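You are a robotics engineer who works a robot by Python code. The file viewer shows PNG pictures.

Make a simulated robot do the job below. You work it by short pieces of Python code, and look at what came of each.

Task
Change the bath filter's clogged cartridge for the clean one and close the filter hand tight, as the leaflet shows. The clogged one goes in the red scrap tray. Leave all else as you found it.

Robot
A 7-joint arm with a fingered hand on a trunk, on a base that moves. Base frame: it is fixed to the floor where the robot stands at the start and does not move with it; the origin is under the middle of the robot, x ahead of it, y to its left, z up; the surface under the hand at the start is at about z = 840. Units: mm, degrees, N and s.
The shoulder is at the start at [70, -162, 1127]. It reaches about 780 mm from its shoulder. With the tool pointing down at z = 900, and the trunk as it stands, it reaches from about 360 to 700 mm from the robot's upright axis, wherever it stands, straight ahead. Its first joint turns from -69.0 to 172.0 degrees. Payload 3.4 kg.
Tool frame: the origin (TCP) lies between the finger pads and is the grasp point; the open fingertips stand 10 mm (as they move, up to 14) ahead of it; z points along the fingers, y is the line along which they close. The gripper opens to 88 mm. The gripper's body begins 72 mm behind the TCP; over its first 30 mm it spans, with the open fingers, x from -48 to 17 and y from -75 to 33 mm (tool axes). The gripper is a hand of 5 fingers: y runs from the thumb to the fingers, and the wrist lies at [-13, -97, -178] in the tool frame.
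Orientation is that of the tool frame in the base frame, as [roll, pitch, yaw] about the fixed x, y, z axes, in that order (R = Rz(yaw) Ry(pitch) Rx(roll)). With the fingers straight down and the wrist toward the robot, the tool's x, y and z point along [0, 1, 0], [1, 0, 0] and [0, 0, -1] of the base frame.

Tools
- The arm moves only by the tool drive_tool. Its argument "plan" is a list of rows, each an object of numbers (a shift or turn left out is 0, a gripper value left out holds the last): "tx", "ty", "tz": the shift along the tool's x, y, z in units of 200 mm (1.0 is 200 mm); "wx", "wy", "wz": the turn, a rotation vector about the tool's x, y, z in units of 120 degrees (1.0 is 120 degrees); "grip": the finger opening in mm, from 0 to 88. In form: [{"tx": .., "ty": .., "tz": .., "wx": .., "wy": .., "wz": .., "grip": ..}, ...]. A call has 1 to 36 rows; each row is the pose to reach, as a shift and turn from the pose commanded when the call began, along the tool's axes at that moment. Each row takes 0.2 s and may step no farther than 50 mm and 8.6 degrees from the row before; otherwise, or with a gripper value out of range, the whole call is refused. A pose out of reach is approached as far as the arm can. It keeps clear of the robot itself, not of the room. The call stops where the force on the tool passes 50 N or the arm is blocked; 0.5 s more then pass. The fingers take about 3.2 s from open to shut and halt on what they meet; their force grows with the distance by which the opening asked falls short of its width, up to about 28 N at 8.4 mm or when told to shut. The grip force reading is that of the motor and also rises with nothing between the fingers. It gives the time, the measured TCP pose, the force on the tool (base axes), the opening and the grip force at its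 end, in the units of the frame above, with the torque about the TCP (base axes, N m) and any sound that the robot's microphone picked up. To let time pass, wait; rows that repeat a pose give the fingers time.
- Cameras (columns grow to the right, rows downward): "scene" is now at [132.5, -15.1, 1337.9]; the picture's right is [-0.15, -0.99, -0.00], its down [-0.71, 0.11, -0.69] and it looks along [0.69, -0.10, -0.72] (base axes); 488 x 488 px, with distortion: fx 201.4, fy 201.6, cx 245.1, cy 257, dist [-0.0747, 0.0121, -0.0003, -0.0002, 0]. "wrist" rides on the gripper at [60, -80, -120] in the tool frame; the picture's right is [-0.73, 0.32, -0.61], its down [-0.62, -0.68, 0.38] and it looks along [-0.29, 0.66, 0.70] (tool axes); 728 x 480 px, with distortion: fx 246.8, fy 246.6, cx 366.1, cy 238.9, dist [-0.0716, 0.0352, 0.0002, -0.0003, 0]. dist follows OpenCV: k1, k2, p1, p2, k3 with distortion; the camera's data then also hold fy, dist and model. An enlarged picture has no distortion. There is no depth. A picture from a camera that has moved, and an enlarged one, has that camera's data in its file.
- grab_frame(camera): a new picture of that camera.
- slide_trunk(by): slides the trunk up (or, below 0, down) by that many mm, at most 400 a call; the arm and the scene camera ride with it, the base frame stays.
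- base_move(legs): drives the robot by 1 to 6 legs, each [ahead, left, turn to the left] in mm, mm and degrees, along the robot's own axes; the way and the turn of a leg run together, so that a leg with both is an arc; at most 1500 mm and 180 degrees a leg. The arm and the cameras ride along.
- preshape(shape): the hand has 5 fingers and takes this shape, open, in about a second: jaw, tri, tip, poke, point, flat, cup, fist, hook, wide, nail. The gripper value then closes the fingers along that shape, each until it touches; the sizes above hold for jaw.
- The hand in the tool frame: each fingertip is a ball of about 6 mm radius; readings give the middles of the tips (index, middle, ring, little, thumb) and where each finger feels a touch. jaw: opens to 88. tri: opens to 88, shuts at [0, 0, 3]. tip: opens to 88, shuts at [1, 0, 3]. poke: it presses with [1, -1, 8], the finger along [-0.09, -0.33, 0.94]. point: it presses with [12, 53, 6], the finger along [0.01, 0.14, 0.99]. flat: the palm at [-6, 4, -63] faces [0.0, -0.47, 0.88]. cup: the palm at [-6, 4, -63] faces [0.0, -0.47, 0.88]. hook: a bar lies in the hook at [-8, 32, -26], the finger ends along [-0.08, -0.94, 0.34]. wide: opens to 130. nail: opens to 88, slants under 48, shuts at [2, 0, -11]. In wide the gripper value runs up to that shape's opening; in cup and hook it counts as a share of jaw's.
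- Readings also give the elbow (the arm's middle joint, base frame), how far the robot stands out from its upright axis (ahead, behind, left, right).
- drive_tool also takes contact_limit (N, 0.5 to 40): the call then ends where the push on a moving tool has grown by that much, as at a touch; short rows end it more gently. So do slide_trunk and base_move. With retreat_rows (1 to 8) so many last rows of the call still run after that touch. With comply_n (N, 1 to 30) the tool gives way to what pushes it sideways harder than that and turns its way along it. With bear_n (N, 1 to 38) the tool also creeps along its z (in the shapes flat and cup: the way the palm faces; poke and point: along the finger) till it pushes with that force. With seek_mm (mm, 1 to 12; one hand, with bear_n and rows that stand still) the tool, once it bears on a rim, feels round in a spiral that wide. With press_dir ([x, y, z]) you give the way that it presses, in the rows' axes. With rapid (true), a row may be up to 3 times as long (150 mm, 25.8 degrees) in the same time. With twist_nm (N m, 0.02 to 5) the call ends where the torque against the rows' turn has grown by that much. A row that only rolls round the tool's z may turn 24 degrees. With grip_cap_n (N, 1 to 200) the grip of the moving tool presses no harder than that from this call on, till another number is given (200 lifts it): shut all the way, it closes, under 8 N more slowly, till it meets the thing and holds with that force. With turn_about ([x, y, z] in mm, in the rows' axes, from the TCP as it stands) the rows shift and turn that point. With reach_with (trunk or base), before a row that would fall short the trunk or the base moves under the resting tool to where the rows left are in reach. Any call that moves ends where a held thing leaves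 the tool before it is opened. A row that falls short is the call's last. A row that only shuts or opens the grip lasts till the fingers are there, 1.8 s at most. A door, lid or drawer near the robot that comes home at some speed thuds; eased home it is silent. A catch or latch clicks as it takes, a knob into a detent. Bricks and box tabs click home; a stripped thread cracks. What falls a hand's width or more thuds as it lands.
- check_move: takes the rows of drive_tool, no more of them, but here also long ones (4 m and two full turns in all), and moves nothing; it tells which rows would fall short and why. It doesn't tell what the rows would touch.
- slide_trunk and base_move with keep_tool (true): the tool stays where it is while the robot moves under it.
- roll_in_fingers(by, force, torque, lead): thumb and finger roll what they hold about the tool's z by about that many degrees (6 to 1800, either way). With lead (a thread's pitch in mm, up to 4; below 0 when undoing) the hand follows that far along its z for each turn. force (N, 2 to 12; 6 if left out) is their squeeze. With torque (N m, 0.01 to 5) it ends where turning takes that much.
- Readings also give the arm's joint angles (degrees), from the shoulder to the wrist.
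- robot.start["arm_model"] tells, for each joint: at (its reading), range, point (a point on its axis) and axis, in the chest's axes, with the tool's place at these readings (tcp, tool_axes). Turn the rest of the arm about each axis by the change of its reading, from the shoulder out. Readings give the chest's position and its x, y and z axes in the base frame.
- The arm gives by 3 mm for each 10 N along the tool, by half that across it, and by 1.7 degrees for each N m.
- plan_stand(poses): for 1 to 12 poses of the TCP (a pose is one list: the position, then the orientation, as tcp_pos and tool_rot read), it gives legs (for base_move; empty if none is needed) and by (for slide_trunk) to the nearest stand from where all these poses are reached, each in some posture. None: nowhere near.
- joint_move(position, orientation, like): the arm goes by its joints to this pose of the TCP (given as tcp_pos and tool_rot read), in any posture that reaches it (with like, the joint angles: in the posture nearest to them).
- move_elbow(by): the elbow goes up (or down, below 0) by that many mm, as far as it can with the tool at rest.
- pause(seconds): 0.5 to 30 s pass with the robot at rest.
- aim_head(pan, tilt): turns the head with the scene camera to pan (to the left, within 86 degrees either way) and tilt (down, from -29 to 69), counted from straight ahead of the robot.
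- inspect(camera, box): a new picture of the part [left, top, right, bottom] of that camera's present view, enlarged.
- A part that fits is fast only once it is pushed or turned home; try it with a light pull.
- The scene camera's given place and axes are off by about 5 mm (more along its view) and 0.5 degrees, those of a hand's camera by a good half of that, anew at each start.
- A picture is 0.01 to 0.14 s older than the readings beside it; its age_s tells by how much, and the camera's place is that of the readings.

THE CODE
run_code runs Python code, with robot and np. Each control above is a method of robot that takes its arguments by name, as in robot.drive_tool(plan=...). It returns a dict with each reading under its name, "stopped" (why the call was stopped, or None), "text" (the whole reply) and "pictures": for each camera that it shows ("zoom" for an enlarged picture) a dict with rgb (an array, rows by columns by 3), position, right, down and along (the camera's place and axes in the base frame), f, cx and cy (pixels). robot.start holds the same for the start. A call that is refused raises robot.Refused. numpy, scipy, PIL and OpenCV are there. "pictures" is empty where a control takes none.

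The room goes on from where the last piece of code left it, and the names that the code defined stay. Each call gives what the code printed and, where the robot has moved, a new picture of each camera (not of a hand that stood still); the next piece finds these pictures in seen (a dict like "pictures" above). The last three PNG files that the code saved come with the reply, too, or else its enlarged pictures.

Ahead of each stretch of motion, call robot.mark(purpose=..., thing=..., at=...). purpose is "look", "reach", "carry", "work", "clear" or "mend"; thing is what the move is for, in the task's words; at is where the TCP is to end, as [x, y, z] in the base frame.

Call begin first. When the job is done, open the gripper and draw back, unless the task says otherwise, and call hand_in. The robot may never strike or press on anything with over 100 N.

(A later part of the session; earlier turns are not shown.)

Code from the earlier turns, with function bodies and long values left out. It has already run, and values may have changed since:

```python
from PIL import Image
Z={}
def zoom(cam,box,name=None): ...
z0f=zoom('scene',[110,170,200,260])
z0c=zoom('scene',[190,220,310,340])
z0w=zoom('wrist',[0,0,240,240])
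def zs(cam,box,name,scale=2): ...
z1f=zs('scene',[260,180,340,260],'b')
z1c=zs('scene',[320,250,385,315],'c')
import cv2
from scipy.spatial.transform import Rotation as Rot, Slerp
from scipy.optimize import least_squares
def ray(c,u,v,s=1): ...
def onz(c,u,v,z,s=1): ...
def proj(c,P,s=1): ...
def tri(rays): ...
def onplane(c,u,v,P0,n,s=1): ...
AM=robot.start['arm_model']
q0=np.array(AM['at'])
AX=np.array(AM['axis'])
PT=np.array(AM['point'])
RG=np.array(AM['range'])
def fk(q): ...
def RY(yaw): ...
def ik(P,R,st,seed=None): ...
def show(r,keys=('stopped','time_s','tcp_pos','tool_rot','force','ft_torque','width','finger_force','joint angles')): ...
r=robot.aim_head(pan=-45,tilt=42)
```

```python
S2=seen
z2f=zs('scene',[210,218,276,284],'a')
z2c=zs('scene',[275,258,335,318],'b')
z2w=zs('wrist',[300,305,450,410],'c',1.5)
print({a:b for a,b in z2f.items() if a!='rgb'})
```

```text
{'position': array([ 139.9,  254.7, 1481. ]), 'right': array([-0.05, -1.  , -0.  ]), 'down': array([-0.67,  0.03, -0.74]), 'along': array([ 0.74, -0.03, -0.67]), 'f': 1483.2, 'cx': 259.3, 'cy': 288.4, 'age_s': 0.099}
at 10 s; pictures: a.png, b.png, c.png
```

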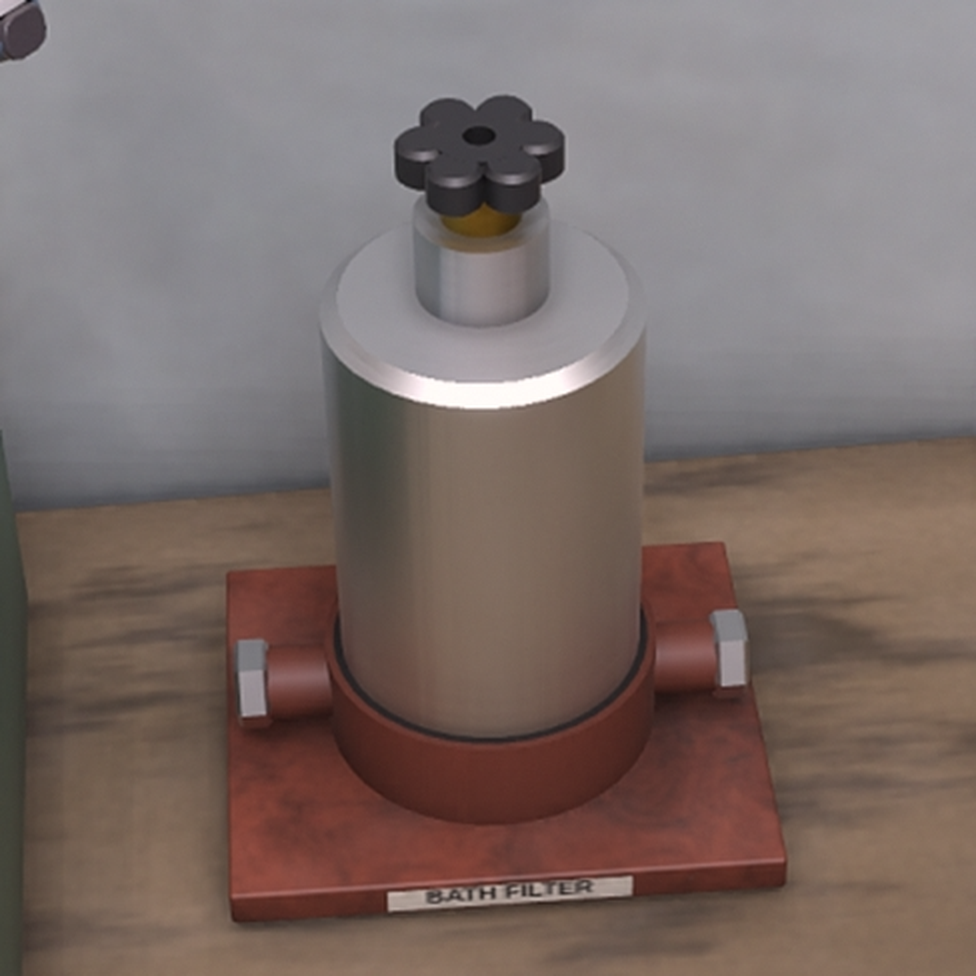

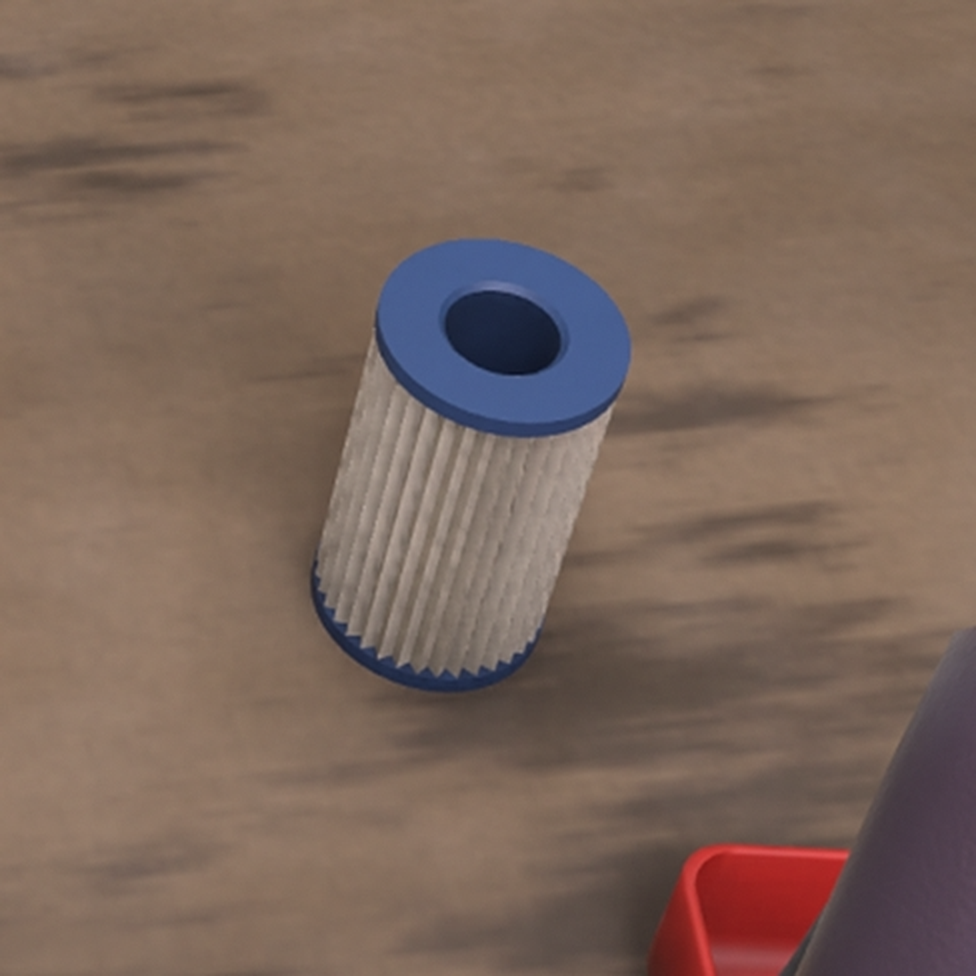

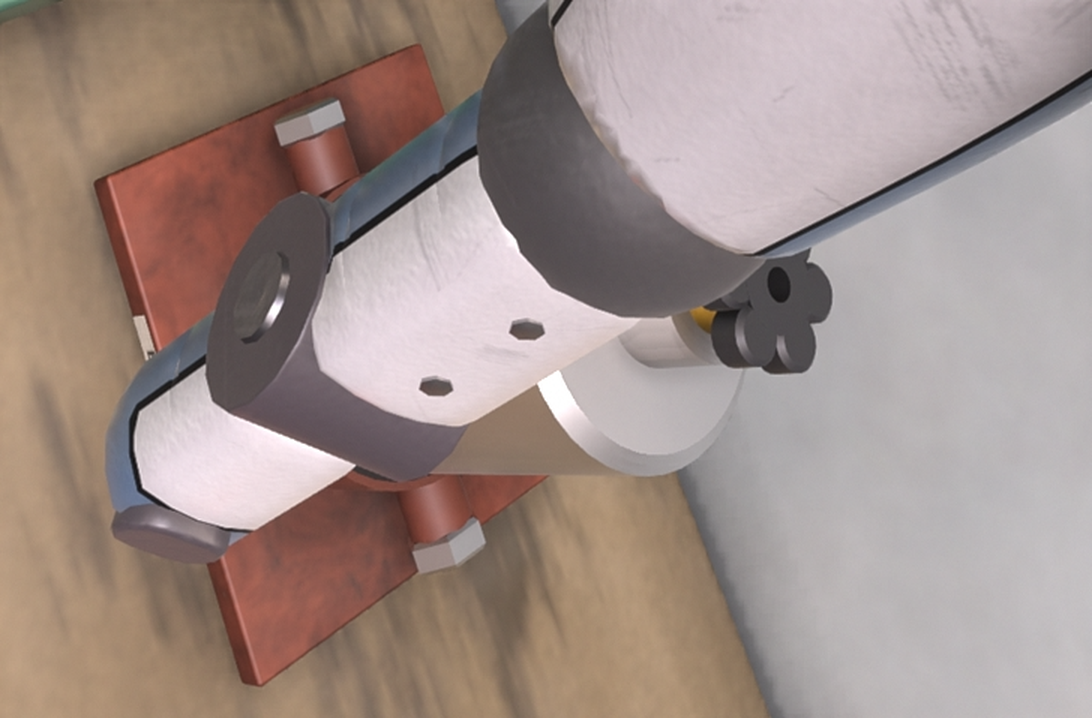

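```python
OBS=[] # (name, camkind, cam, u,v,s)
def ob(n,k,c,u,v,s=1): OBS.append((n,k,c,u,v,s))
ob('cart','s',z0c,94.5,70);ob('cart','w',z0w,287,327);ob('cart','s',z1c,506,330,2);ob('cart','s',z2c,504,329,2)
ob('FR','s',z0f,367,394);ob('FR','w',z0w,246,232);ob('FR','s',z1f,633,936,2);ob('FR','s',z2f,786,860,2);ob('FR','w',z2w,260,685,1.5)
ob('FL','s',z0f,131.5,421);ob('FL','w',z0w,51,94);ob('FL','s',z1f,170,768,2);ob('FL','s',z2f,230,895,2);ob('FL','w',z2w,105,177,1.5)
ob('BR','s',z0f,375,279);ob('BR','w',z0w,358,188);ob('BR','s',z1f,768,707,2);ob('BR','s',z2f,724,542,2)
ob('BL','s',z1f,339,572,2);ob('BL','s',z2f,226,572,2);ob('BL','w',z2w,420,43,1.5)
ob('knob','s',z0f,149,81);ob('knob','s',z1f,597,154,2);ob('knob','s',z2f,479,135,2);ob('knob','w',z2w,779,284,1.5)
CAL={'s':np.zeros(6),'w':np.zeros(6)}
def cc(c,k,cal=None):
    e=(cal or CAL)[k]; M=np.array([c['right'],c['down'],c['along']]).T
    M2=M@Rot.from_rotvec(np.radians(e[3:])).as_matrix()
    d=dict(c); d['position']=np.array(c['position'])+M@e[:3]; d['right'],d['down'],d['along']=M2.T; return d
def ba(verbose=True):
    names=sorted({o[0] for o in OBS})
    P0=np.array([tri([ray(o[2],*o[3:]) for o in OBS if o[0]==n])[0] for n in names])
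    def f(x):
        cal={'s':x[:6],'w':x[6:12]};P=dict(zip(names,x[12:].reshape(-1,3)))
        res=[x[:3]/[3,3,5],x[3:6]/.35,x[6:9]/[2,2,3],x[9:12]/.2]
        for n,k,c,u,v,s in OBS:
            o,d=ray(cc(c,k,cal),u,v,s); res.append(np.cross(P[n]-o,d)/0.6)
        return np.concatenate(res)
    o=least_squares(f,np.r_[np.zeros(12),P0.ravel()],loss='soft_l1')
    CAL['s']=o.x[:6];CAL['w']=o.x[6:12];P=dict(zip(names,o.x[12:].reshape(-1,3)))
    if verbose:
        print(CAL); e=np.linalg.norm(o.fun[12:].reshape(-1,3),axis=1)*.6
        for n in names: print(n,P[n],e[[i for i,q in enumerate(OBS) if q[0]==n]])
    return P
PP=ba(); print((PP['FR']+PP['FL']+PP['BR']+PP['BL'])/4)
```

```text
{'s': array([ 1.44, -1.4 , -4.85,  0.  , -0.31,  0.32]), 'w': array([ 0.33,  0.49,  2.81,  0.39, -0.06, -0.06])}
BL [844.68 320.87 853.27] [0.15 0.21 0.05]
BR [848.71 160.74 854.41] [0.9  0.32 0.43 0.44]
FL [705.46 315.77 852.97] [0.46 0.66 0.36 0.96 0.15]
FR [713.47 156.25 850.73] [1.63 0.47 0.55 0.23 0.27]
cart [612.5   14.29 941.01] [0.36 0.66 0.42 0.59]
knob [ 776.79  238.59 1060.44] [0.1  0.07 0.13 0.08]
[778.08 238.41 852.85]
at 10 s; pictures: none, as the robot has not moved
```

```python
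F=np.array([777.2,238.5])
def circfit(items,xy=None,z=None,r=None,init=(777,238,1000,20)):
    # items: list of (cam(corrected), pts, s)
    def un(x):
        return (x[:2] if xy is None else np.array(xy)),(x[2] if z is None else z),(x[3] if r is None else r)
    def f(x):
        c_,z_,r_=un(x);res=[]
        for c,pts,s in items:
            for u,v in pts: res.append(np.linalg.norm(onz(c,u,v,z_,s)[:2]-c_)-r_)
        return np.r_[res,1e-5*(x-init)]
    o=least_squares(f,np.array(init,float)); c_,z_,r_=un(o.x); return np.r_[c_,z_,r_],o.fun[:-4]
c=cc(z2f,'s')
print('neck top',circfit([(c,[(413,212),(480,252),(550,210)],2)],xy=F))
print('neck bottom',circfit([(c,[(416,286),(483,326),(549,284)],2)],xy=F))
print('bowl top',circfit([(c,[(337,295),(485,383),(629,292)],2)],xy=F))
print('bowl chamfer',circfit([(c,[(320,312),(487,408),(647,305)],2)],xy=F))
print('bowl bottom',circfit([(c,[(342,640),(492,737),(641,635)],2)],xy=F))
print('collar bottom',circfit([(c,[(333,720),(495,824),(654,715)],2)],xy=F))
for u,v in [(395,148),(565,140),(446,189),(521,185)]:
    P=onz(c,u,v,1058.5,2); d=P[:2]-F; print(P,np.hypot(*d),np.degrees(np.arctan2(d[1],d[0])))
print('knob underside',circfit([(c,[(396,175),(446,214),(521,210),(565,166)],2)],xy=F))
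print('brass',circfit([(c,[(440,212),(481,237),(521,212)],2)],xy=F))
c=cc(z2c,'s');c1=cc(z1c,'s')
print('cart top',circfit([(c,[(378,310),(480,238),(631,348),(525,423)],2),(c1,[(354,295),(450,231),(661,370),(560,436)],2)],init=(612,14,940,27)))
print('cart bottom',circfit([(c,[(311,585),(350,657),(447,692),(520,666)],2),(c1,[(211,615),(280,712),(385,746),(455,724)],2)],init=(612,14,840,27)))
print('cart hole',circfit([(c,[(445,325),(495,290),(560,341)],2)],xy=PP['cart'][:2],init=(612,14,940,12)))
```

```text
neck top (array([777.2 , 238.5 , 985.82,  67.4 ]), array([  7.83, -15.3 ,   7.47]))
neck bottom (array([ 777.2 ,  238.5 , 1012.4 ,   17.76]), array([ 0.14,  0.  , -0.14]))
bowl top (array([ 777.2 ,  238.5 , 1010.17,   39.04]), array([ 0.05,  0.  , -0.05]))
bowl chamfer (array([ 777.2 ,  238.5 , 1005.79,   43.87]), array([-0.02,  0.  ,  0.02]))
bowl bottom (array([ 777.2 ,  238.5 , 1485.29,  640.19]), array([-0.,  0., -0.]))
collar bottom (array([ 777.2 ,  238.5 , 1485.29,  640.19]), array([-0.,  0., -0.]))
[ 775.01  260.33 1058.5 ] 21.935313367734665 95.73934387882257
[ 776.1   216.71 1058.5 ] 21.820579880518352 -92.87795587752463
[ 755.94  247.78 1058.5 ] 23.194716951559403 156.41223655181707
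[ 756.6   228.89 1058.5 ] 22.72751224412495 -154.99296632980727
knob underside (array([ 777.2 ,  238.5 , 1006.92,   54.84]), array([ 10.47, -12.5 , -11.06,  13.1 ]))
brass (array([777.2 , 238.5 , 997.31,  52.22]), array([ 4.89, -8.89,  4.  ]))
cart top (array([612.12,  14.2 , 941.17,  28.14]), array([ 0.03, -0.23, -0.25,  0.16, -0.16,  0.2 ,  0.3 , -0.06]))
cart bottom (array([612.11,  14.18, 840.38,  27.72]), array([ 0.07,  0.24,  0.09,  0.1 , -0.22, -0.21,  0.01, -0.07]))
cart hole (array([612.5 ,  14.29, 939.43,  12.76]), array([-0.06, -0.03,  0.09]))
at 10 s; pictures: none, as the robot has not moved
```

```python
c=cc(z2f,'s')
print('neck top',circfit([(c,[(413,212),(480,252),(550,210)],2)],xy=F,init=(0,0,1035,17)))
print('bowl bottom',circfit([(c,[(342,640),(492,737),(641,635)],2)],xy=F,init=(0,0,885,44)))
print('collar bottom',circfit([(c,[(333,720),(495,824),(654,715)],2)],xy=F,init=(0,0,852,48)))
print('knob underside',circfit([(c,[(396,175),(446,214),(521,210),(565,166)],2)],xy=F,init=(0,0,1050,22)))
print('brass',circfit([(c,[(440,212),(481,237),(521,212)],2)],xy=F,init=(0,0,1035,10)))
LAST=[r]; CMD={'p':np.array(r['tcp_pos']),'R':Rot.from_euler('xyz',r['tool_rot'],degrees=True).as_matrix()}
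def pose(r=None):
    r=r or LAST[0]; return np.array(r['tcp_pos']),Rot.from_euler('xyz',r['tool_rot'],degrees=True).as_matrix()
def sync(r):
    LAST[0]=r; CMD['p'],CMD['R']=pose(r); return r
def row(P,R,g=None):
    t=CMD['R'].T@(np.array(P)-CMD['p'])/200; w=np.degrees(Rot.from_matrix(CMD['R'].T@R).as_rotvec())/120
    d=dict(tx=t[0],ty=t[1],tz=t[2],wx=w[0],wy=w[1],wz=w[2]); d={k:float(v) for k,v in d.items()}
    if g is not None: d['grip']=float(g)
    return d
def path(wps,step=30,astep=7):
    # wps: (P, R or yaw or None, grip or None, [step])
    rows=[];p,R=CMD['p'],CMD['R']
    for w in wps:
        P=np.array(w[0],float);R1=R if w[1] is None else (RY(w[1]) if np.isscalar(w[1]) else w[1]); g=w[2] if len(w)>2 else None; st=w[3] if len(w)>3 else step
        rv=Rot.from_matrix(R.T@R1).as_rotvec()
        n=max(1,int(np.ceil(max(np.linalg.norm(P-p)/st,np.degrees(np.linalg.norm(rv))/astep)-1e-6)))
        for i in range(1,n+1): rows.append(row(p+(P-p)*i/n,R@Rot.from_rotvec(rv*i/n).as_matrix(),g))
        p,R=P,R1
    return rows,p,R
def go(wps,step=30,astep=7,quiet=False,**kw):
    rows,p,R=path(wps,step,astep)
    r=robot.drive_tool(plan=rows,**kw); LAST[0]=r
    if r['stopped'] or 'bear_n' in kw or 'comply_n' in kw: sync(r)
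    else: CMD['p'],CMD['R']=p,R
    if not quiet: show(r)
    return r
def chk(wps):
    print(robot.check_move(plan=path(wps,200,60)[0])['text'])
chk([([777,238,1110],95),([777,238,1055],95),([777,238,1055],150),([777,238,1055],60),([777,238,1230],95),([777,238,950],95)])
```

```text
neck top (array([ 777.2 ,  238.5 , 1036.34,   17.93]), array([-0.01, -0.  ,  0.01]))
bowl bottom (array([777.2 , 238.5 , 886.12,  44.17]), array([-0.31, -0.  ,  0.32]))
collar bottom (array([777.2 , 238.5 , 854.79,  48.61]), array([-0.42, -0.01,  0.43]))
knob underside (array([ 777.2 ,  238.5 , 1050.03,   21.9 ]), array([ 0.07,  0.26, -0.27, -0.05]))
brass (array([ 777.2 ,  238.5 , 1035.84,   10.63]), array([ 0.27,  0.02, -0.28]))
would fall short: row 4, 5, 9 (row 4: joint 1, 5 at its end (1 is at the shoulder); short by 2.0 mm and 12.0 degrees; another posture of the arm reaches the last pose; with reach_with the robot looks for a place from which the rows are in reach)
fingertips at the last pose, as now bent (base frame): [[825.0, 247.0, 948.0], [827.0, 234.0, 947.0], [828.0, 220.0, 950.0], [827.0, 206.0, 966.0], [726.0, 234.0, 949.0]]
at 10 s; pictures: scene, wrist
```

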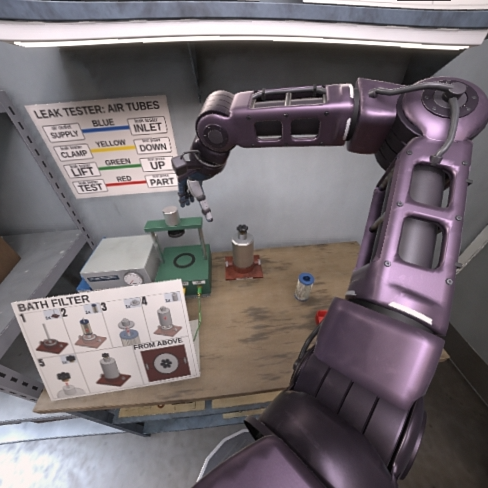

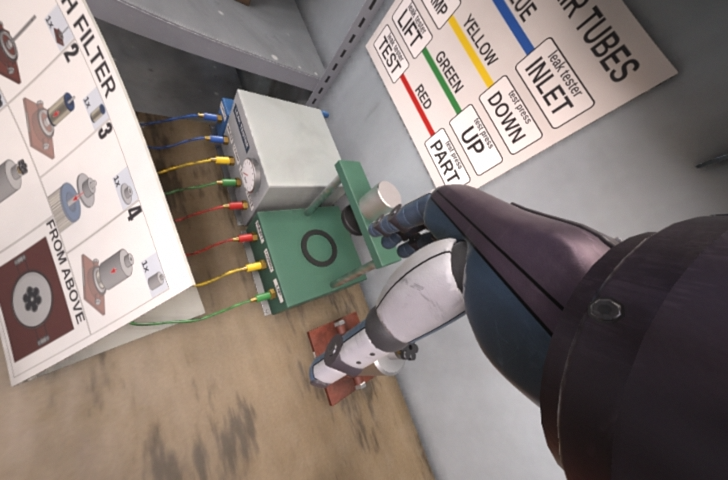

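```python
r=LAST[0]
ST=(16.4,226.2,42.3,1264.)
qn=np.array(r['joint angles'])
qg,e,el=ik([770,238,1125],RY(91),ST,np.array([15,80,-5,70,65,-50,30.])); print(qg,e,el)
Rb=Rot.from_euler('z',ST[2],degrees=True).as_matrix()
for t in np.linspace(0,1,7):
    a,b,pts=fk(qn+(qg-qn)*t); print((Rb@a+[ST[0],ST[1],ST[3]]).round(),(Rb@pts[5]+[ST[0],ST[1],ST[3]]).round(),(Rb@pts[3]+[ST[0],ST[1],ST[3]]).round())
```

```text
[ 69.65  60.79 -46.46  68.38  46.67 -81.    39.48] 0.00870090379237207 [ 472.13   74.14 1224.57]
[ 548.  348. 1261.] [ 484.  274. 1439.] [ 394.   27. 1443.]
[ 627.  255. 1281.] [ 531.  185. 1445.] [ 384.  -28. 1402.]
[ 679.  174. 1259.] [ 568.  114. 1418.] [ 384.  -59. 1347.]
[ 713.  132. 1208.] [ 603.   81. 1371.] [ 397.  -61. 1290.]
[ 737.  136. 1154.] [ 635.   93. 1324.] [ 420.  -35. 1244.]
[ 755.  178. 1121.] [ 661.  146. 1297.] [ 448.   13. 1221.]
[ 770.  238. 1125.] [ 673.  224. 1303.] [ 472.   74. 1225.]
at 10 s; pictures: none, as the robot has not moved
```

```python
robot.mark(purpose='reach',thing='star knob of the bath filter',at=[777,238.5,1056])
r=robot.preshape(shape='tip'); print(r['fingertips'])
r=robot.joint_move(position=[776,238.5,1105],orientation=[180,0,91],like=[30,75,-15,70,62,-60,33]); sync(r); print(r['text'])
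```

```text
[[0.6, 48.3, 2.3], [-7.1, -2.2, -35.5], [-21.4, -5.7, -43.0], [-30.1, -7.6, -45.5], [-0.2, -50.5, 0.8]]
time_s: 13.9
tcp_pos: [775.0, 239.1, 1105.6]
tool_rot: [-179.7, 0.0, 91.1]
force: [-1.1, -0.1, -0.4]
ft_torque: [0.02, 0.0, -0.02]
width: 85.9
finger_force: 0.0
shape: tip
fingertips: [[0.6, 48.3, 2.3], [-6.2, -3.3, -39.1], [-20.8, -6.0, -46.0], [-31.7, -7.2, -52.1], [-0.2, -50.5, 0.8]]
joint angles: [69.6, 60.7, -50.0, 66.9, 47.7, -77.7, 40.5]
elbow: [473.7, 76.6, 1221.7]
trunk travel left (down, up): [-750.0, 190.0]
robot x, y, heading: [13.3, 226.4, 42.5]
stands out: [616.0, 261.0, 261.0, 556.0]
chest position: [17.3, 224.8, 1263.7]
chest axes: [[0.7395, 0.6731, -0.0007], [-0.6731, 0.7395, 0.0025], [0.0022, -0.0013, 1.0]]
head pan, tilt: [-44.9, 42.0]
at 14 s; pictures: scene, wrist
```

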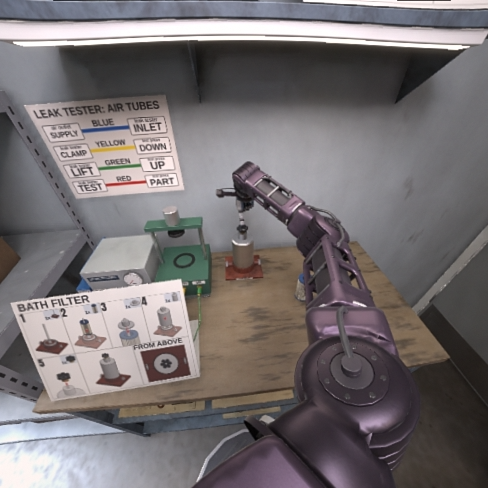

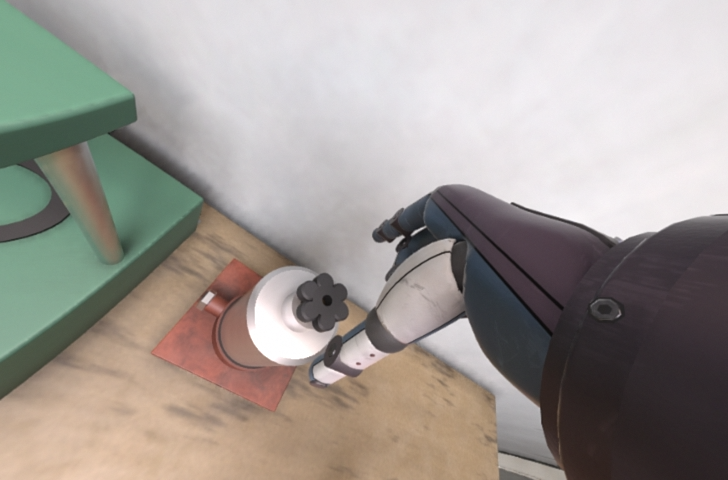

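```python
z3w=zs('wrist',[250,250,400,350],'a',1.5)
z3p=zs('wrist',[110,245,380,425],'b',1.5)
print(proj(cc(z3w,'w'),PP['knob'],1.5),[proj(cc(z3p,'w'),PP[k],1.5) for k in ('FL','FR','BL')])
```

```text
[[541.81 358.16]] [array([[154.75, 432.42]]), array([[655.74, 658.98]]), array([[502.74,  51.55]])]
at 14 s; pictures: a.png, b.png
```

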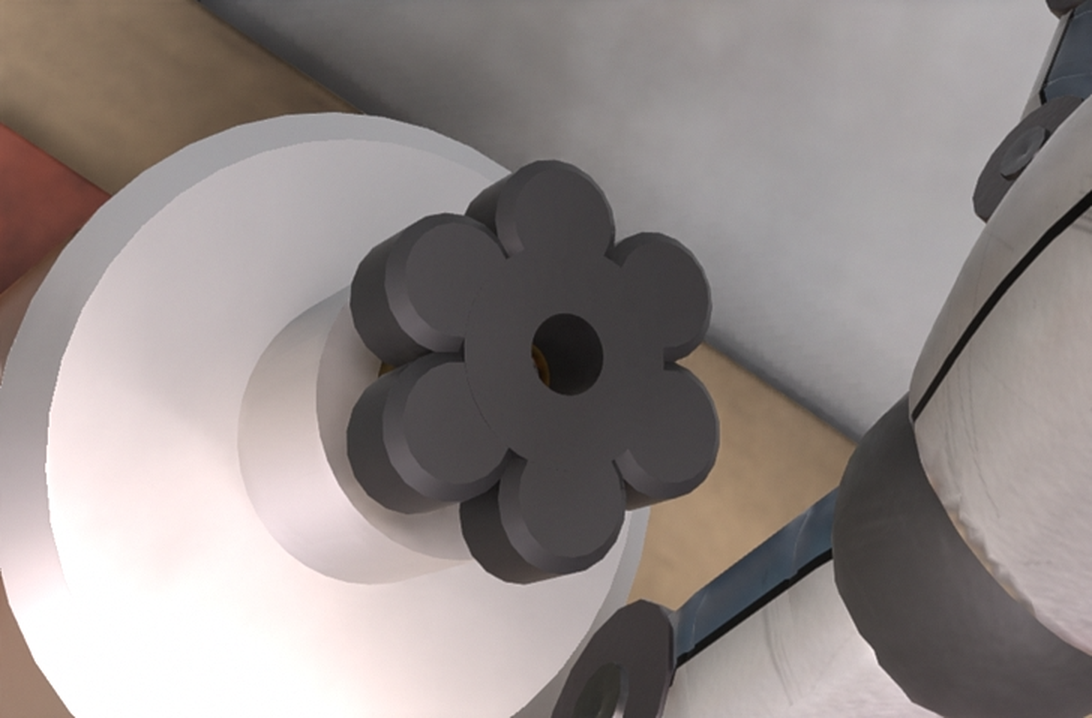

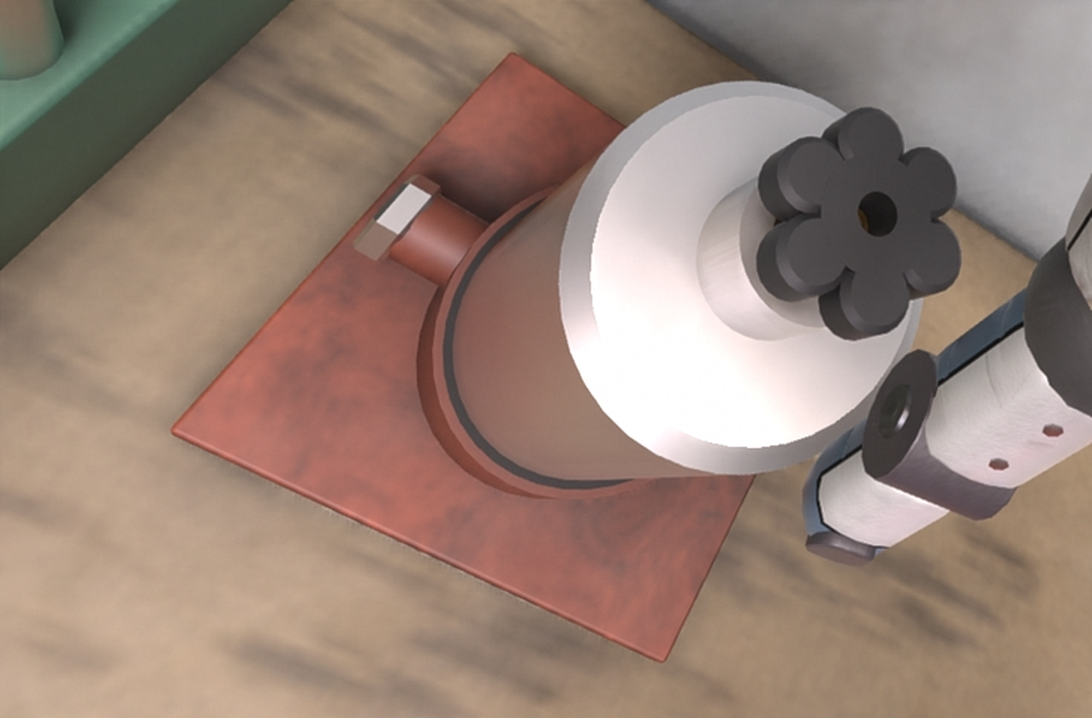

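```python
ob('knob','w',z3w,567,354,1.5);ob('knob','w',z3p,877.5,213.5,1.5);ob('FL','w',z3p,171,431,1.5);ob('FR','w',z3p,665,661,1.5);ob('BL','w',z3p,513,51,1.5)
PP=ba(); print((PP['FR']+PP['FL']+PP['BR']+PP['BL'])/4)
for c in (z3w,cc(z3w,'w')):
    print('top',onz(c,567,354,1060,1.5))
    print('bowl top',circfit([(c,[(47,470),(100,280),(200,180),(350,139),(450,157),(80,610),(165,710)],1.5)],r=39,init=(777,238,1010,39)))
    print('neck bottom',circfit([(c,[(238,440),(262,357),(268,532),(370,583)],1.5)],z=1011,init=(777,238,1010,18)))
    K=onz(c,567,354,1060,1.5)
    for u,v in [(465,357),(509,257),(612,257),(666,362),(616,458),(512,451)]:
        d=onz(c,u,v,1060,1.5)-K; print(round(np.hypot(*d[:2]),1),round(np.degrees(np.arctan2(d[1],d[0])),1),end=' | ')
    print()
p,R=pose(); tips=np.array(LAST[0]['fingertips'])@R.T+p
def overlay(z,k,pts,name,s=1.5,rad=3):
    im=np.array(Image.fromarray(z['rgb']).resize((int(z['rgb'].shape[1]*s),int(z['rgb'].shape[0]*s)),Image.LANCZOS))
    for u,v in proj(cc(z,k),np.array(pts),s): cv2.circle(im,(int(round(u)),int(round(v))),rad,(0,255,0),-1)
    Image.fromarray(im).save(name+'.png')
z=zoom('wrist',[230,200,500,400]); overlay(z,'w',np.r_[tips,[p]],'a')
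z=zoom('scene',[210,185,276,251]); overlay(z,'s',np.r_[tips,[p]],'b',2)
```

```text
{'s': array([ 1.45, -0.77, -4.99,  0.06, -0.14,  0.45]), 'w': array([-0.41,  0.5 ,  0.57,  0.22,  0.17, -0.03])}
BL [845.77 317.98 853.36] [0.47 0.56 0.18 0.27]
BR [847.8  157.75 855.53] [1.18 0.37 0.68 0.64]
FL [705.68 313.14 853.56] [0.46 0.88 0.06 0.79 0.56 0.3 ]
FR [712.25 153.52 852.36] [1.76 0.64 0.62 0.42 0.07 0.6 ]
cart [611.21  12.46 942.12] [0.14 1.06 0.53 0.84]
knob [ 777.64  236.05 1060.38] [0.02 0.36 0.32 0.42 0.1  0.2 ]
[777.87 235.6  853.7 ]
top [ 777.39  236.05 1060.  ]
bowl top (array([ 777.23,  236.41, 1010.7 ,   39.  ]), array([ 0.08, -0.06, -0.03, -0.16,  0.17,  0.21, -0.22]))
neck bottom (array([ 777.24,  235.95, 1011.  ,   17.8 ]), array([-0.03,  0.01,  0.03, -0.01]))
12.0 125.7 | 12.2 65.8 | 12.6 3.2 | 12.5 -59.9 | 12.2 -120.6 | 12.2 178.5 | 
top [ 777.91  235.98 1060.  ]
bowl top (array([ 778.03,  236.19, 1010.68,   39.  ]), array([ 0.1 , -0.07, -0.04, -0.17,  0.18,  0.23, -0.23]))
neck bottom (array([ 777.98,  235.82, 1011.  ,   17.75]), array([-0.03,  0.01,  0.03, -0.01]))
12.0 125.8 | 12.1 65.9 | 12.6 3.2 | 12.5 -59.7 | 12.1 -120.6 | 12.2 178.5 |
at 14 s; pictures: a.png, b.png
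```

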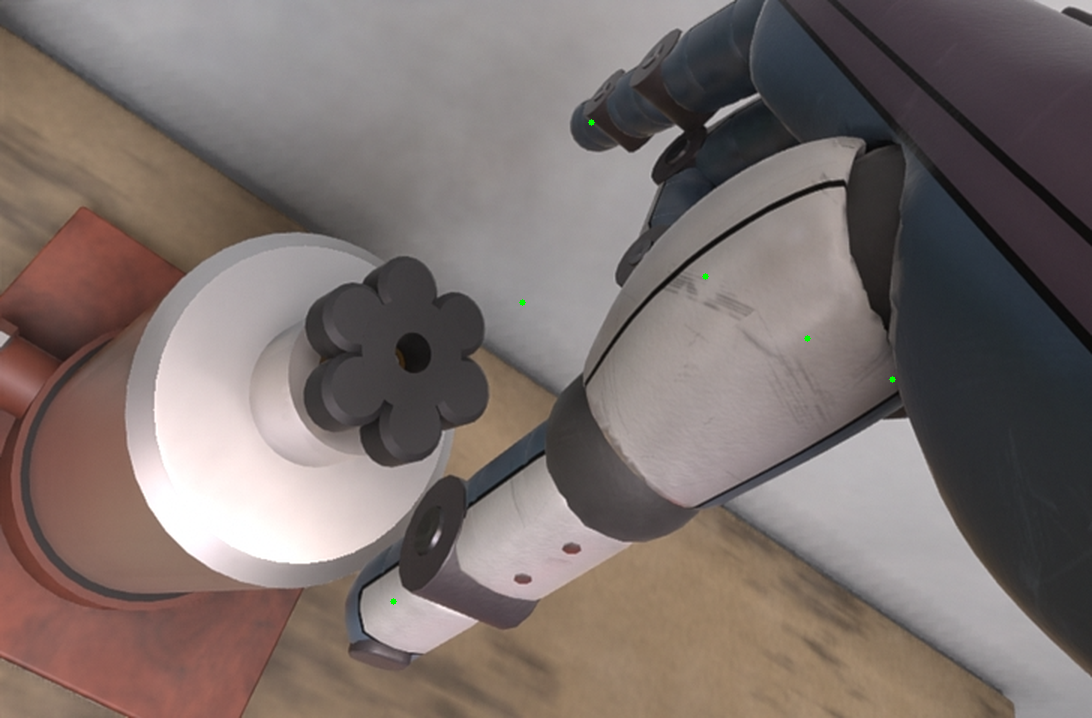

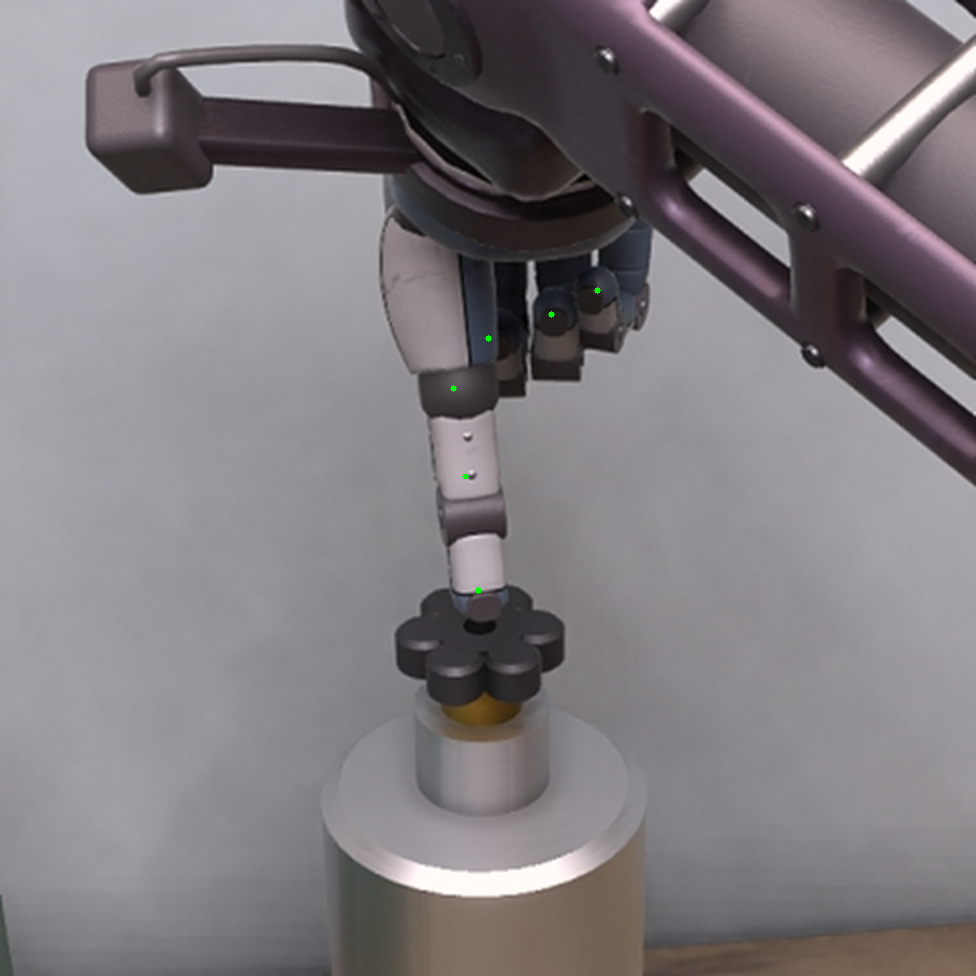

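```python
F=np.array([777.8,236.0])
r=go([([*F,1075],92,56,15),([*F,1057],92,52,9)])
print(r['fingertips'])
zs('wrist',[270,215,450,375],'a',1.5)
chk([([*F,1057],112),([*F,1057],132),([*F,1057],152)])
```

```text
{'stopped': None, 'time_s': 15.3, 'tcp_pos': [778.0, 235.7, 1057.2], 'tool_rot': [179.8, 0.1, 91.6], 'force': [-0.8, -0.5, 0.8], 'ft_torque': [0.02, -0.01, -0.01], 'width': 50.9, 'finger_force': 0.1, 'joint angles': [62.8, 61.2, -50.0, 66.7, 47.3, -70.7, 42.5]}
  + {"joints allow a turn about the tool's z of": [20.0, -60.0]}
[[-0.6, 32.3, 3.5], [-6.5, -2.8, -40.5], [-20.9, -5.7, -47.1], [-31.7, -7.2, -52.1], [0.5, -33.3, 2.9]]
every row is in reach
fingertips at the last pose, as now bent (base frame): [[794.0, 264.0, 1053.0], [784.0, 229.0, 1096.0], [795.0, 220.0, 1103.0], [803.0, 215.0, 1109.0], [764.0, 206.0, 1053.0]]
at 15 s; pictures: scene, wrist, a.png
```

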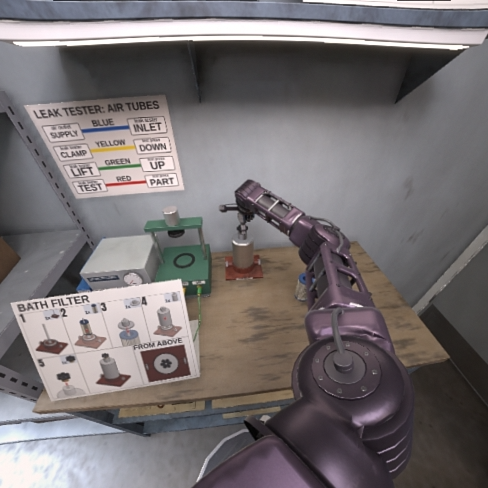

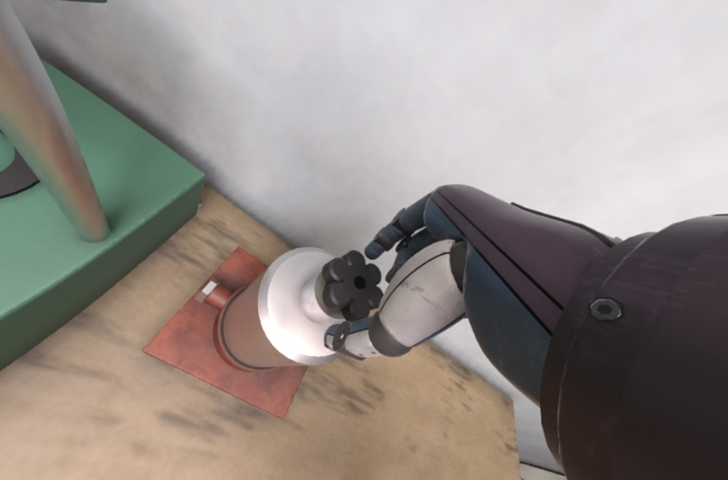

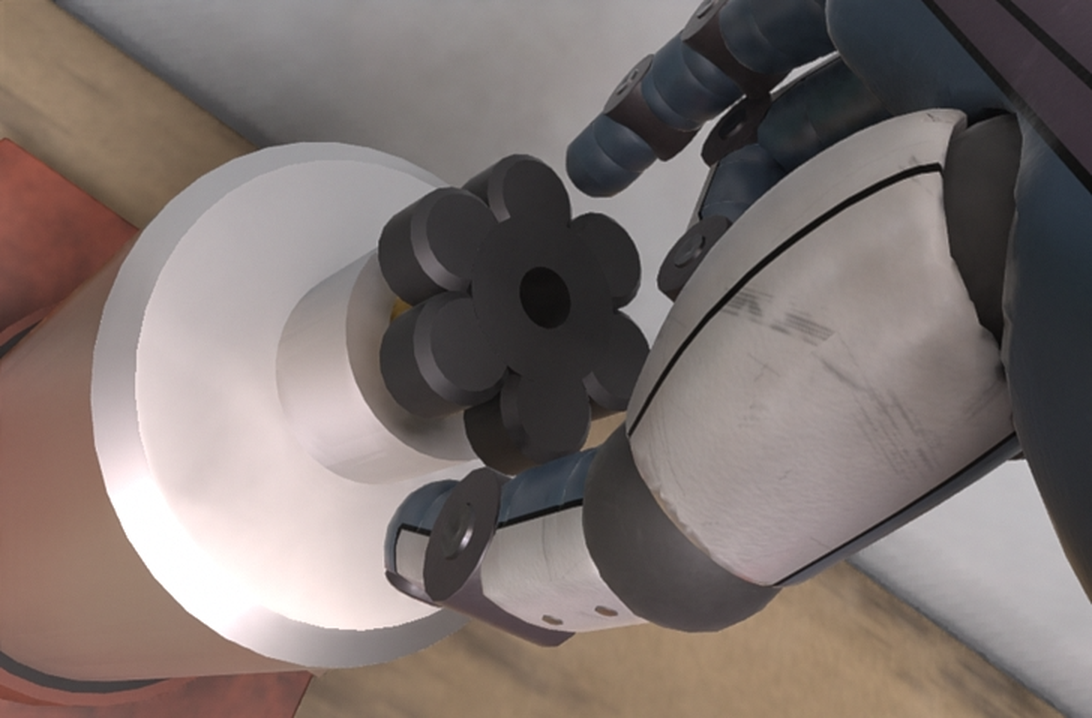

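```python
z4w=Z['a']; ob('knob','w',z4w,545,297,1.5)
print(onz(cc(z4w,'w'),545,297,1060.3,1.5))
robot.mark(purpose='work',thing='star knob of the bath filter',at=[*F,1060])
r=robot.roll_in_fingers(by=-360,force=10,torque=1.5,lead=-1.25); sync(r); print(r['text'])
zs('wrist',[270,215,450,375],'a',1.5); zs('scene',[210,218,276,284],'b',1.5)
```

```text
[ 775.69  236.25 1060.3 ]
time_s: 78.1
tcp_pos: [779.3, 235.9, 1058.1]
tool_rot: [179.9, 0.3, 131.5]
force: [-0.1, 0.1, 0.0]
mean force: [-0.13, 0.51, -0.05]
ft_torque: [0.04, 0.03, 0.0]
width: 45.1
finger_force: 0.1
shape: tip
fingertips: [[-0.6, 28.8, 3.2], [-7.6, -3.2, -40.2], [-20.0, -4.4, -49.7], [-31.7, -7.2, -52.1], [0.2, -30.6, 2.0]]
joint angles: [61.1, 59.5, -38.6, 52.6, 72.3, -64.9, -16.6]
elbow: [466.2, 72.4, 1201.7]
trunk travel left (down, up): [-751.0, 189.0]
robot x, y, heading: [13.3, 226.4, 42.5]
stands out: [617.0, 261.0, 261.0, 563.0]
chest position: [17.4, 224.6, 1263.7]
chest axes: [[0.7395, 0.6731, -0.0007], [-0.6731, 0.7395, 0.0026], [0.0023, -0.0014, 1.0]]
head pan, tilt: [-44.9, 42.0]
fingers rolled: -280.0
strokes: 9
at 78 s; pictures: scene, wrist, a.png, b.png
```

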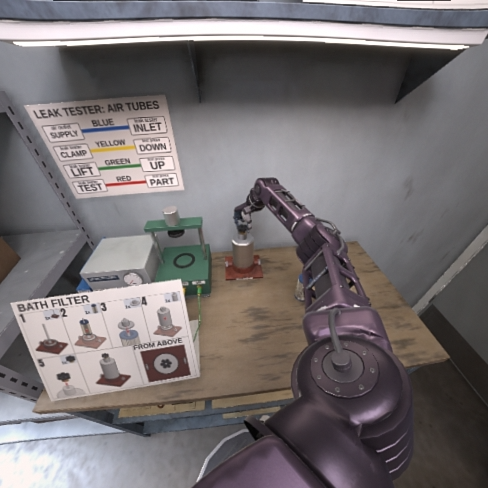

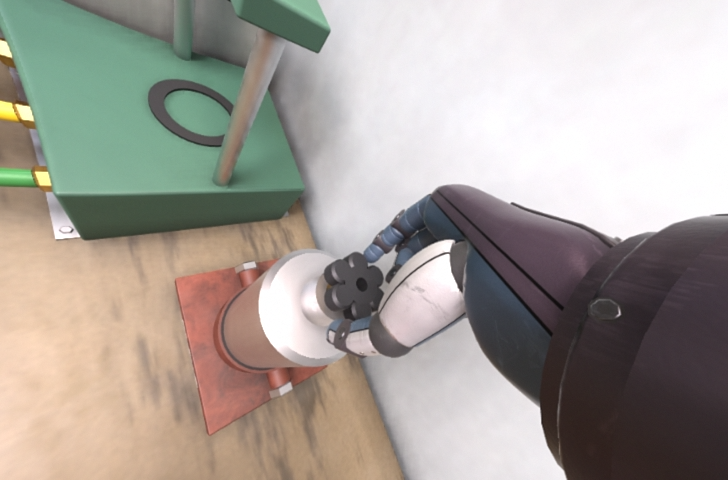

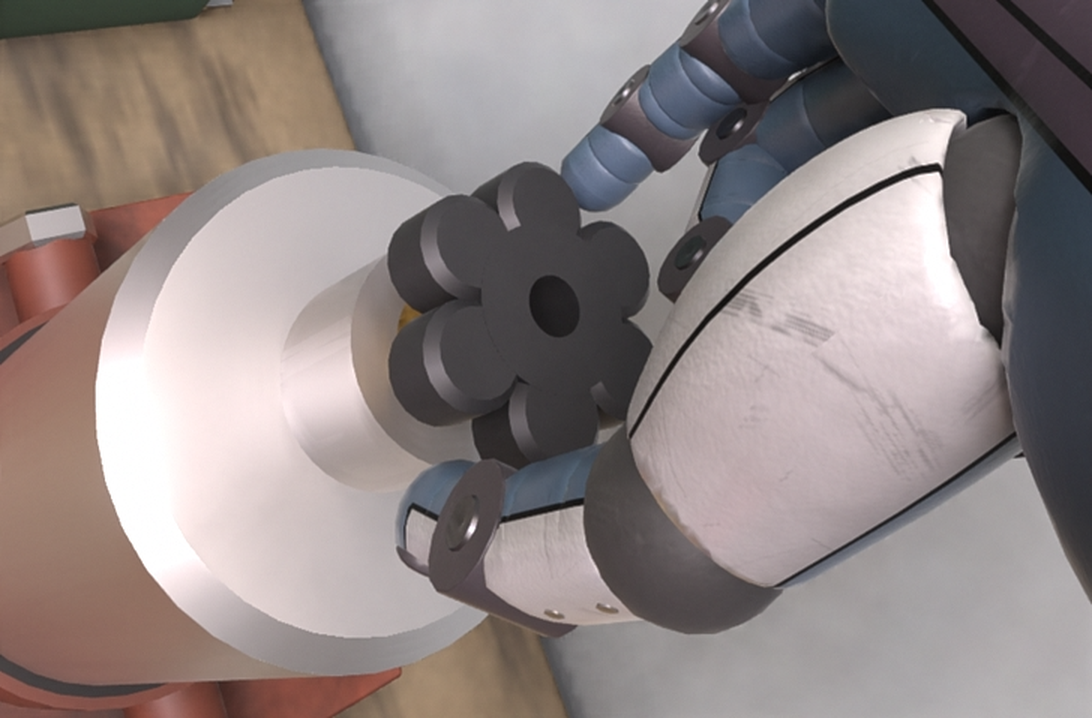

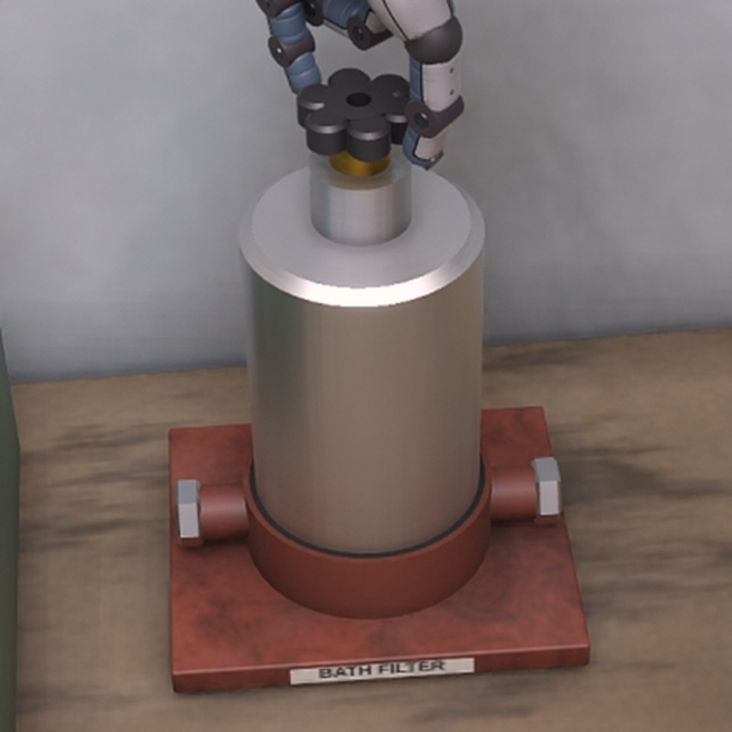

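```python
z5w=Z['a']; z5s=Z['b']
CIR=[] # (name,kind,cam,pts,s)
CIR+= [('btop','w',z3w,[(47,470),(100,280),(200,180),(350,139),(450,157),(80,610),(165,710)],1.5),
       ('btop','w',z4w,[(136,385),(175,245),(250,177),(325,160),(400,177),(165,510),(250,604),(350,630),(430,611)],1.5),
       ('btop','w',z5w,[(141,395),(180,253),(255,184),(335,166),(410,184),(255,609),(360,638),(440,617)],1.5),
       ('btop','s',z2f,[(337,295),(485,383),(629,292)],2)]
for n,k,c,pts,s in CIR[:3]: print(circfit([(cc(c,k),pts,s)],r=39,init=(777,238,1010,39)),circfit([(cc(c,k),pts,s)],z=1010.7,init=(777,238,1010,39))[0])
print(onz(cc(z5w,'w'),554,306,1061.3,1.5), tri([ray(cc(z5w,'w'),554,306,1.5),ray(cc(z5s,'s'),358.5,99,1.5)]))
for c in (z3w,z4w,z5w): print(c['position'],c['along'],c['age_s'])
for y in (150,160,170): chk([([*F,1058],y)])
for y in (70,55,40): chk([([*F,1058],100),([*F,1058],y)])
```

```text
(array([ 778.03,  236.19, 1010.68,   39.  ]), array([ 0.1 , -0.07, -0.04, -0.17,  0.18,  0.23, -0.23])) [ 778.02  236.2  1010.7    38.99]
(array([ 775.84,  236.24, 1009.03,   39.  ]), array([-0.56, -0.05,  0.5 ,  0.32, -0.5 , -0.09,  0.39,  0.09, -0.13])) [ 775.02  236.79 1010.7    38.6 ]
(array([ 776.54,  235.97, 1009.88,   39.  ]), array([-0.39, -0.04,  0.4 ,  0.24, -0.42,  0.1 ,  0.11, -0.02])) [ 776.05  235.93 1010.7    38.8 ]
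[ 776.45  235.92 1061.3 ] (array([ 775.47,  236.03, 1062.52]), [np.float64(0.19373193447178638), np.float64(0.1937319344717829)])
[ 696.2  295.8 1225.2] [ 0.66 -0.28 -0.7 ] 0.126
[ 694.5  291.1 1176.6] [ 0.67 -0.27 -0.69] 0.102
[ 678.2  228.1 1176.9] [ 0.69  0.22 -0.69] 0.126
every row is in reach
fingertips at the last pose, as now bent (base frame): [[791.0, 262.0, 1055.0], [782.0, 230.0, 1098.0], [792.0, 221.0, 1107.0], [800.0, 215.0, 1110.0], [762.0, 210.0, 1056.0]]
would fall short: row 1 (row 1: the arm is stretched; short by 1.0 mm and 3.0 degrees; no clear posture reaches the last pose from here; it does with the base 100.0 mm ahead and 0.0 to the left; it does with the tool turned by [13.0, -27.0, 0.0] degrees about the base axes; with reach_with the robot looks for a place from which the rows are in reach)
fingertips at the last pose, as now bent (base frame): [[787.0, 264.0, 1055.0], [783.0, 231.0, 1098.0], [795.0, 224.0, 1107.0], [803.0, 219.0, 1110.0], [766.0, 208.0, 1056.0]]
would fall short: row 1 (row 1: the arm is stretched; short by 0.0 mm and 14.0 degrees; no clear posture reaches the last pose from here; it does with the base 100.0 mm ahead and 0.0 to the left; it does with the tool turned by [-5.0, -30.0, 0.0] degrees about the base axes; with reach_with the robot looks for a place from which the rows are in reach)
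fingertips at the last pose, as now bent (base frame): [[782.0, 265.0, 1055.0], [784.0, 232.0, 1098.0], [796.0, 228.0, 1107.0], [806.0, 224.0, 1110.0], [771.0, 207.0, 1056.0]]
every row is in reach
fingertips at the last pose, as now bent (base frame): [[804.0, 226.0, 1055.0], [771.0, 230.0, 1098.0], [765.0, 218.0, 1107.0], [759.0, 210.0, 1110.0], [748.0, 247.0, 1056.0]]
every row is in reach
fingertips at the last pose, as now bent (base frame): [[800.0, 220.0, 1055.0], [770.0, 231.0, 1098.0], [760.0, 222.0, 1107.0], [753.0, 215.0, 1110.0], [752.0, 254.0, 1056.0]]
every row is in reach
fingertips at the last pose, as now bent (base frame): [[795.0, 214.0, 1055.0], [769.0, 233.0, 1098.0], [757.0, 227.0, 1107.0], [748.0, 222.0, 1110.0], [757.0, 259.0, 1056.0]]
at 78 s; pictures: scene, wrist
```

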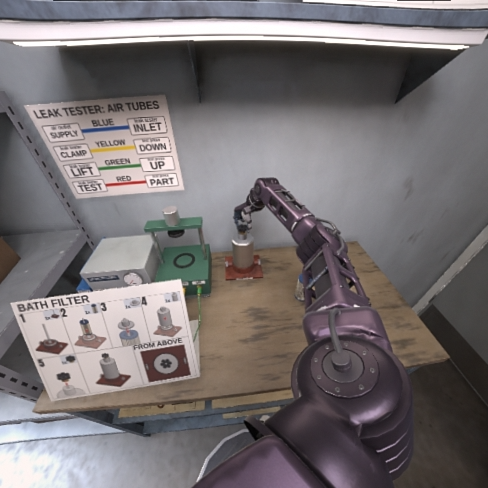

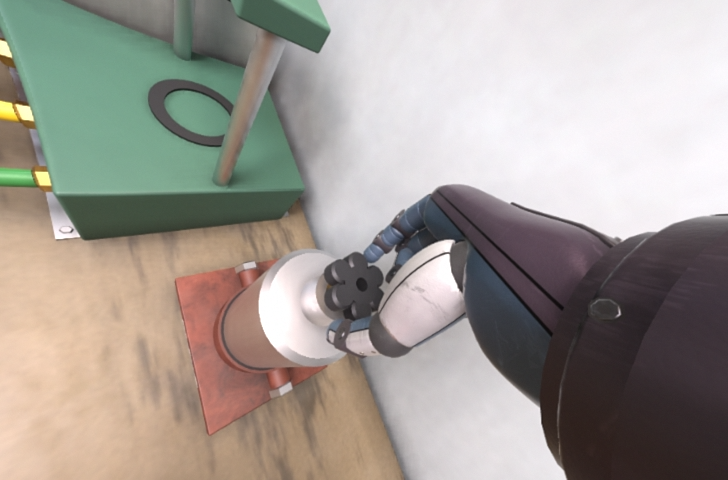

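```python
F=np.array([776.7,236.0])
robot.mark(purpose='work',thing='star knob of the bath filter',at=[*F,1062])
r=go([([*F,1058.5],131.5)])
r=robot.roll_in_fingers(by=-360,force=6,lead=-1.25); sync(r); show(r); print(r['fingertips'])
zs('wrist',[270,215,450,375],'a',1.5); zs('scene',[210,218,276,284],'b',1.5)
```

```text
{'stopped': None, 'time_s': 78.7, 'tcp_pos': [773.4, 236.4, 1059.1], 'tool_rot': [179.8, 0.3, 131.5], 'force': [0.3, -0.9, -0.2], 'ft_torque': [0.02, 0.0, 0.05], 'width': 45.2, 'finger_force': 0.1, 'joint angles': [60.2, 60.3, -38.4, 54.7, 72.4, -65.0, -15.3]}
  + {"joints allow a turn about the tool's z of": [100.0, -20.0]}
{'stopped': None, 'time_s': 135.2, 'tcp_pos': [777.5, 236.8, 1061.4], 'tool_rot': [179.9, 0.2, 130.6], 'force': [-0.1, 0.6, 0.6], 'ft_torque': [-0.02, -0.02, -0.02], 'width': 48.8, 'finger_force': 0.1, 'joint angles': [64.2, 61.4, -45.9, 53.6, 75.9, -62.9, -14.0]}
  + {'mean force': [-0.15, -0.02, 0.01], 'fingers rolled': -360.0, 'strokes': 6}
[[-0.3, 29.3, 3.8], [-7.6, -3.2, -40.2], [-21.0, -6.3, -46.9], [-31.8, -6.7, -54.0], [0.0, -29.3, 3.0]]
at 135 s; pictures: scene, wrist, a.png, b.png
```

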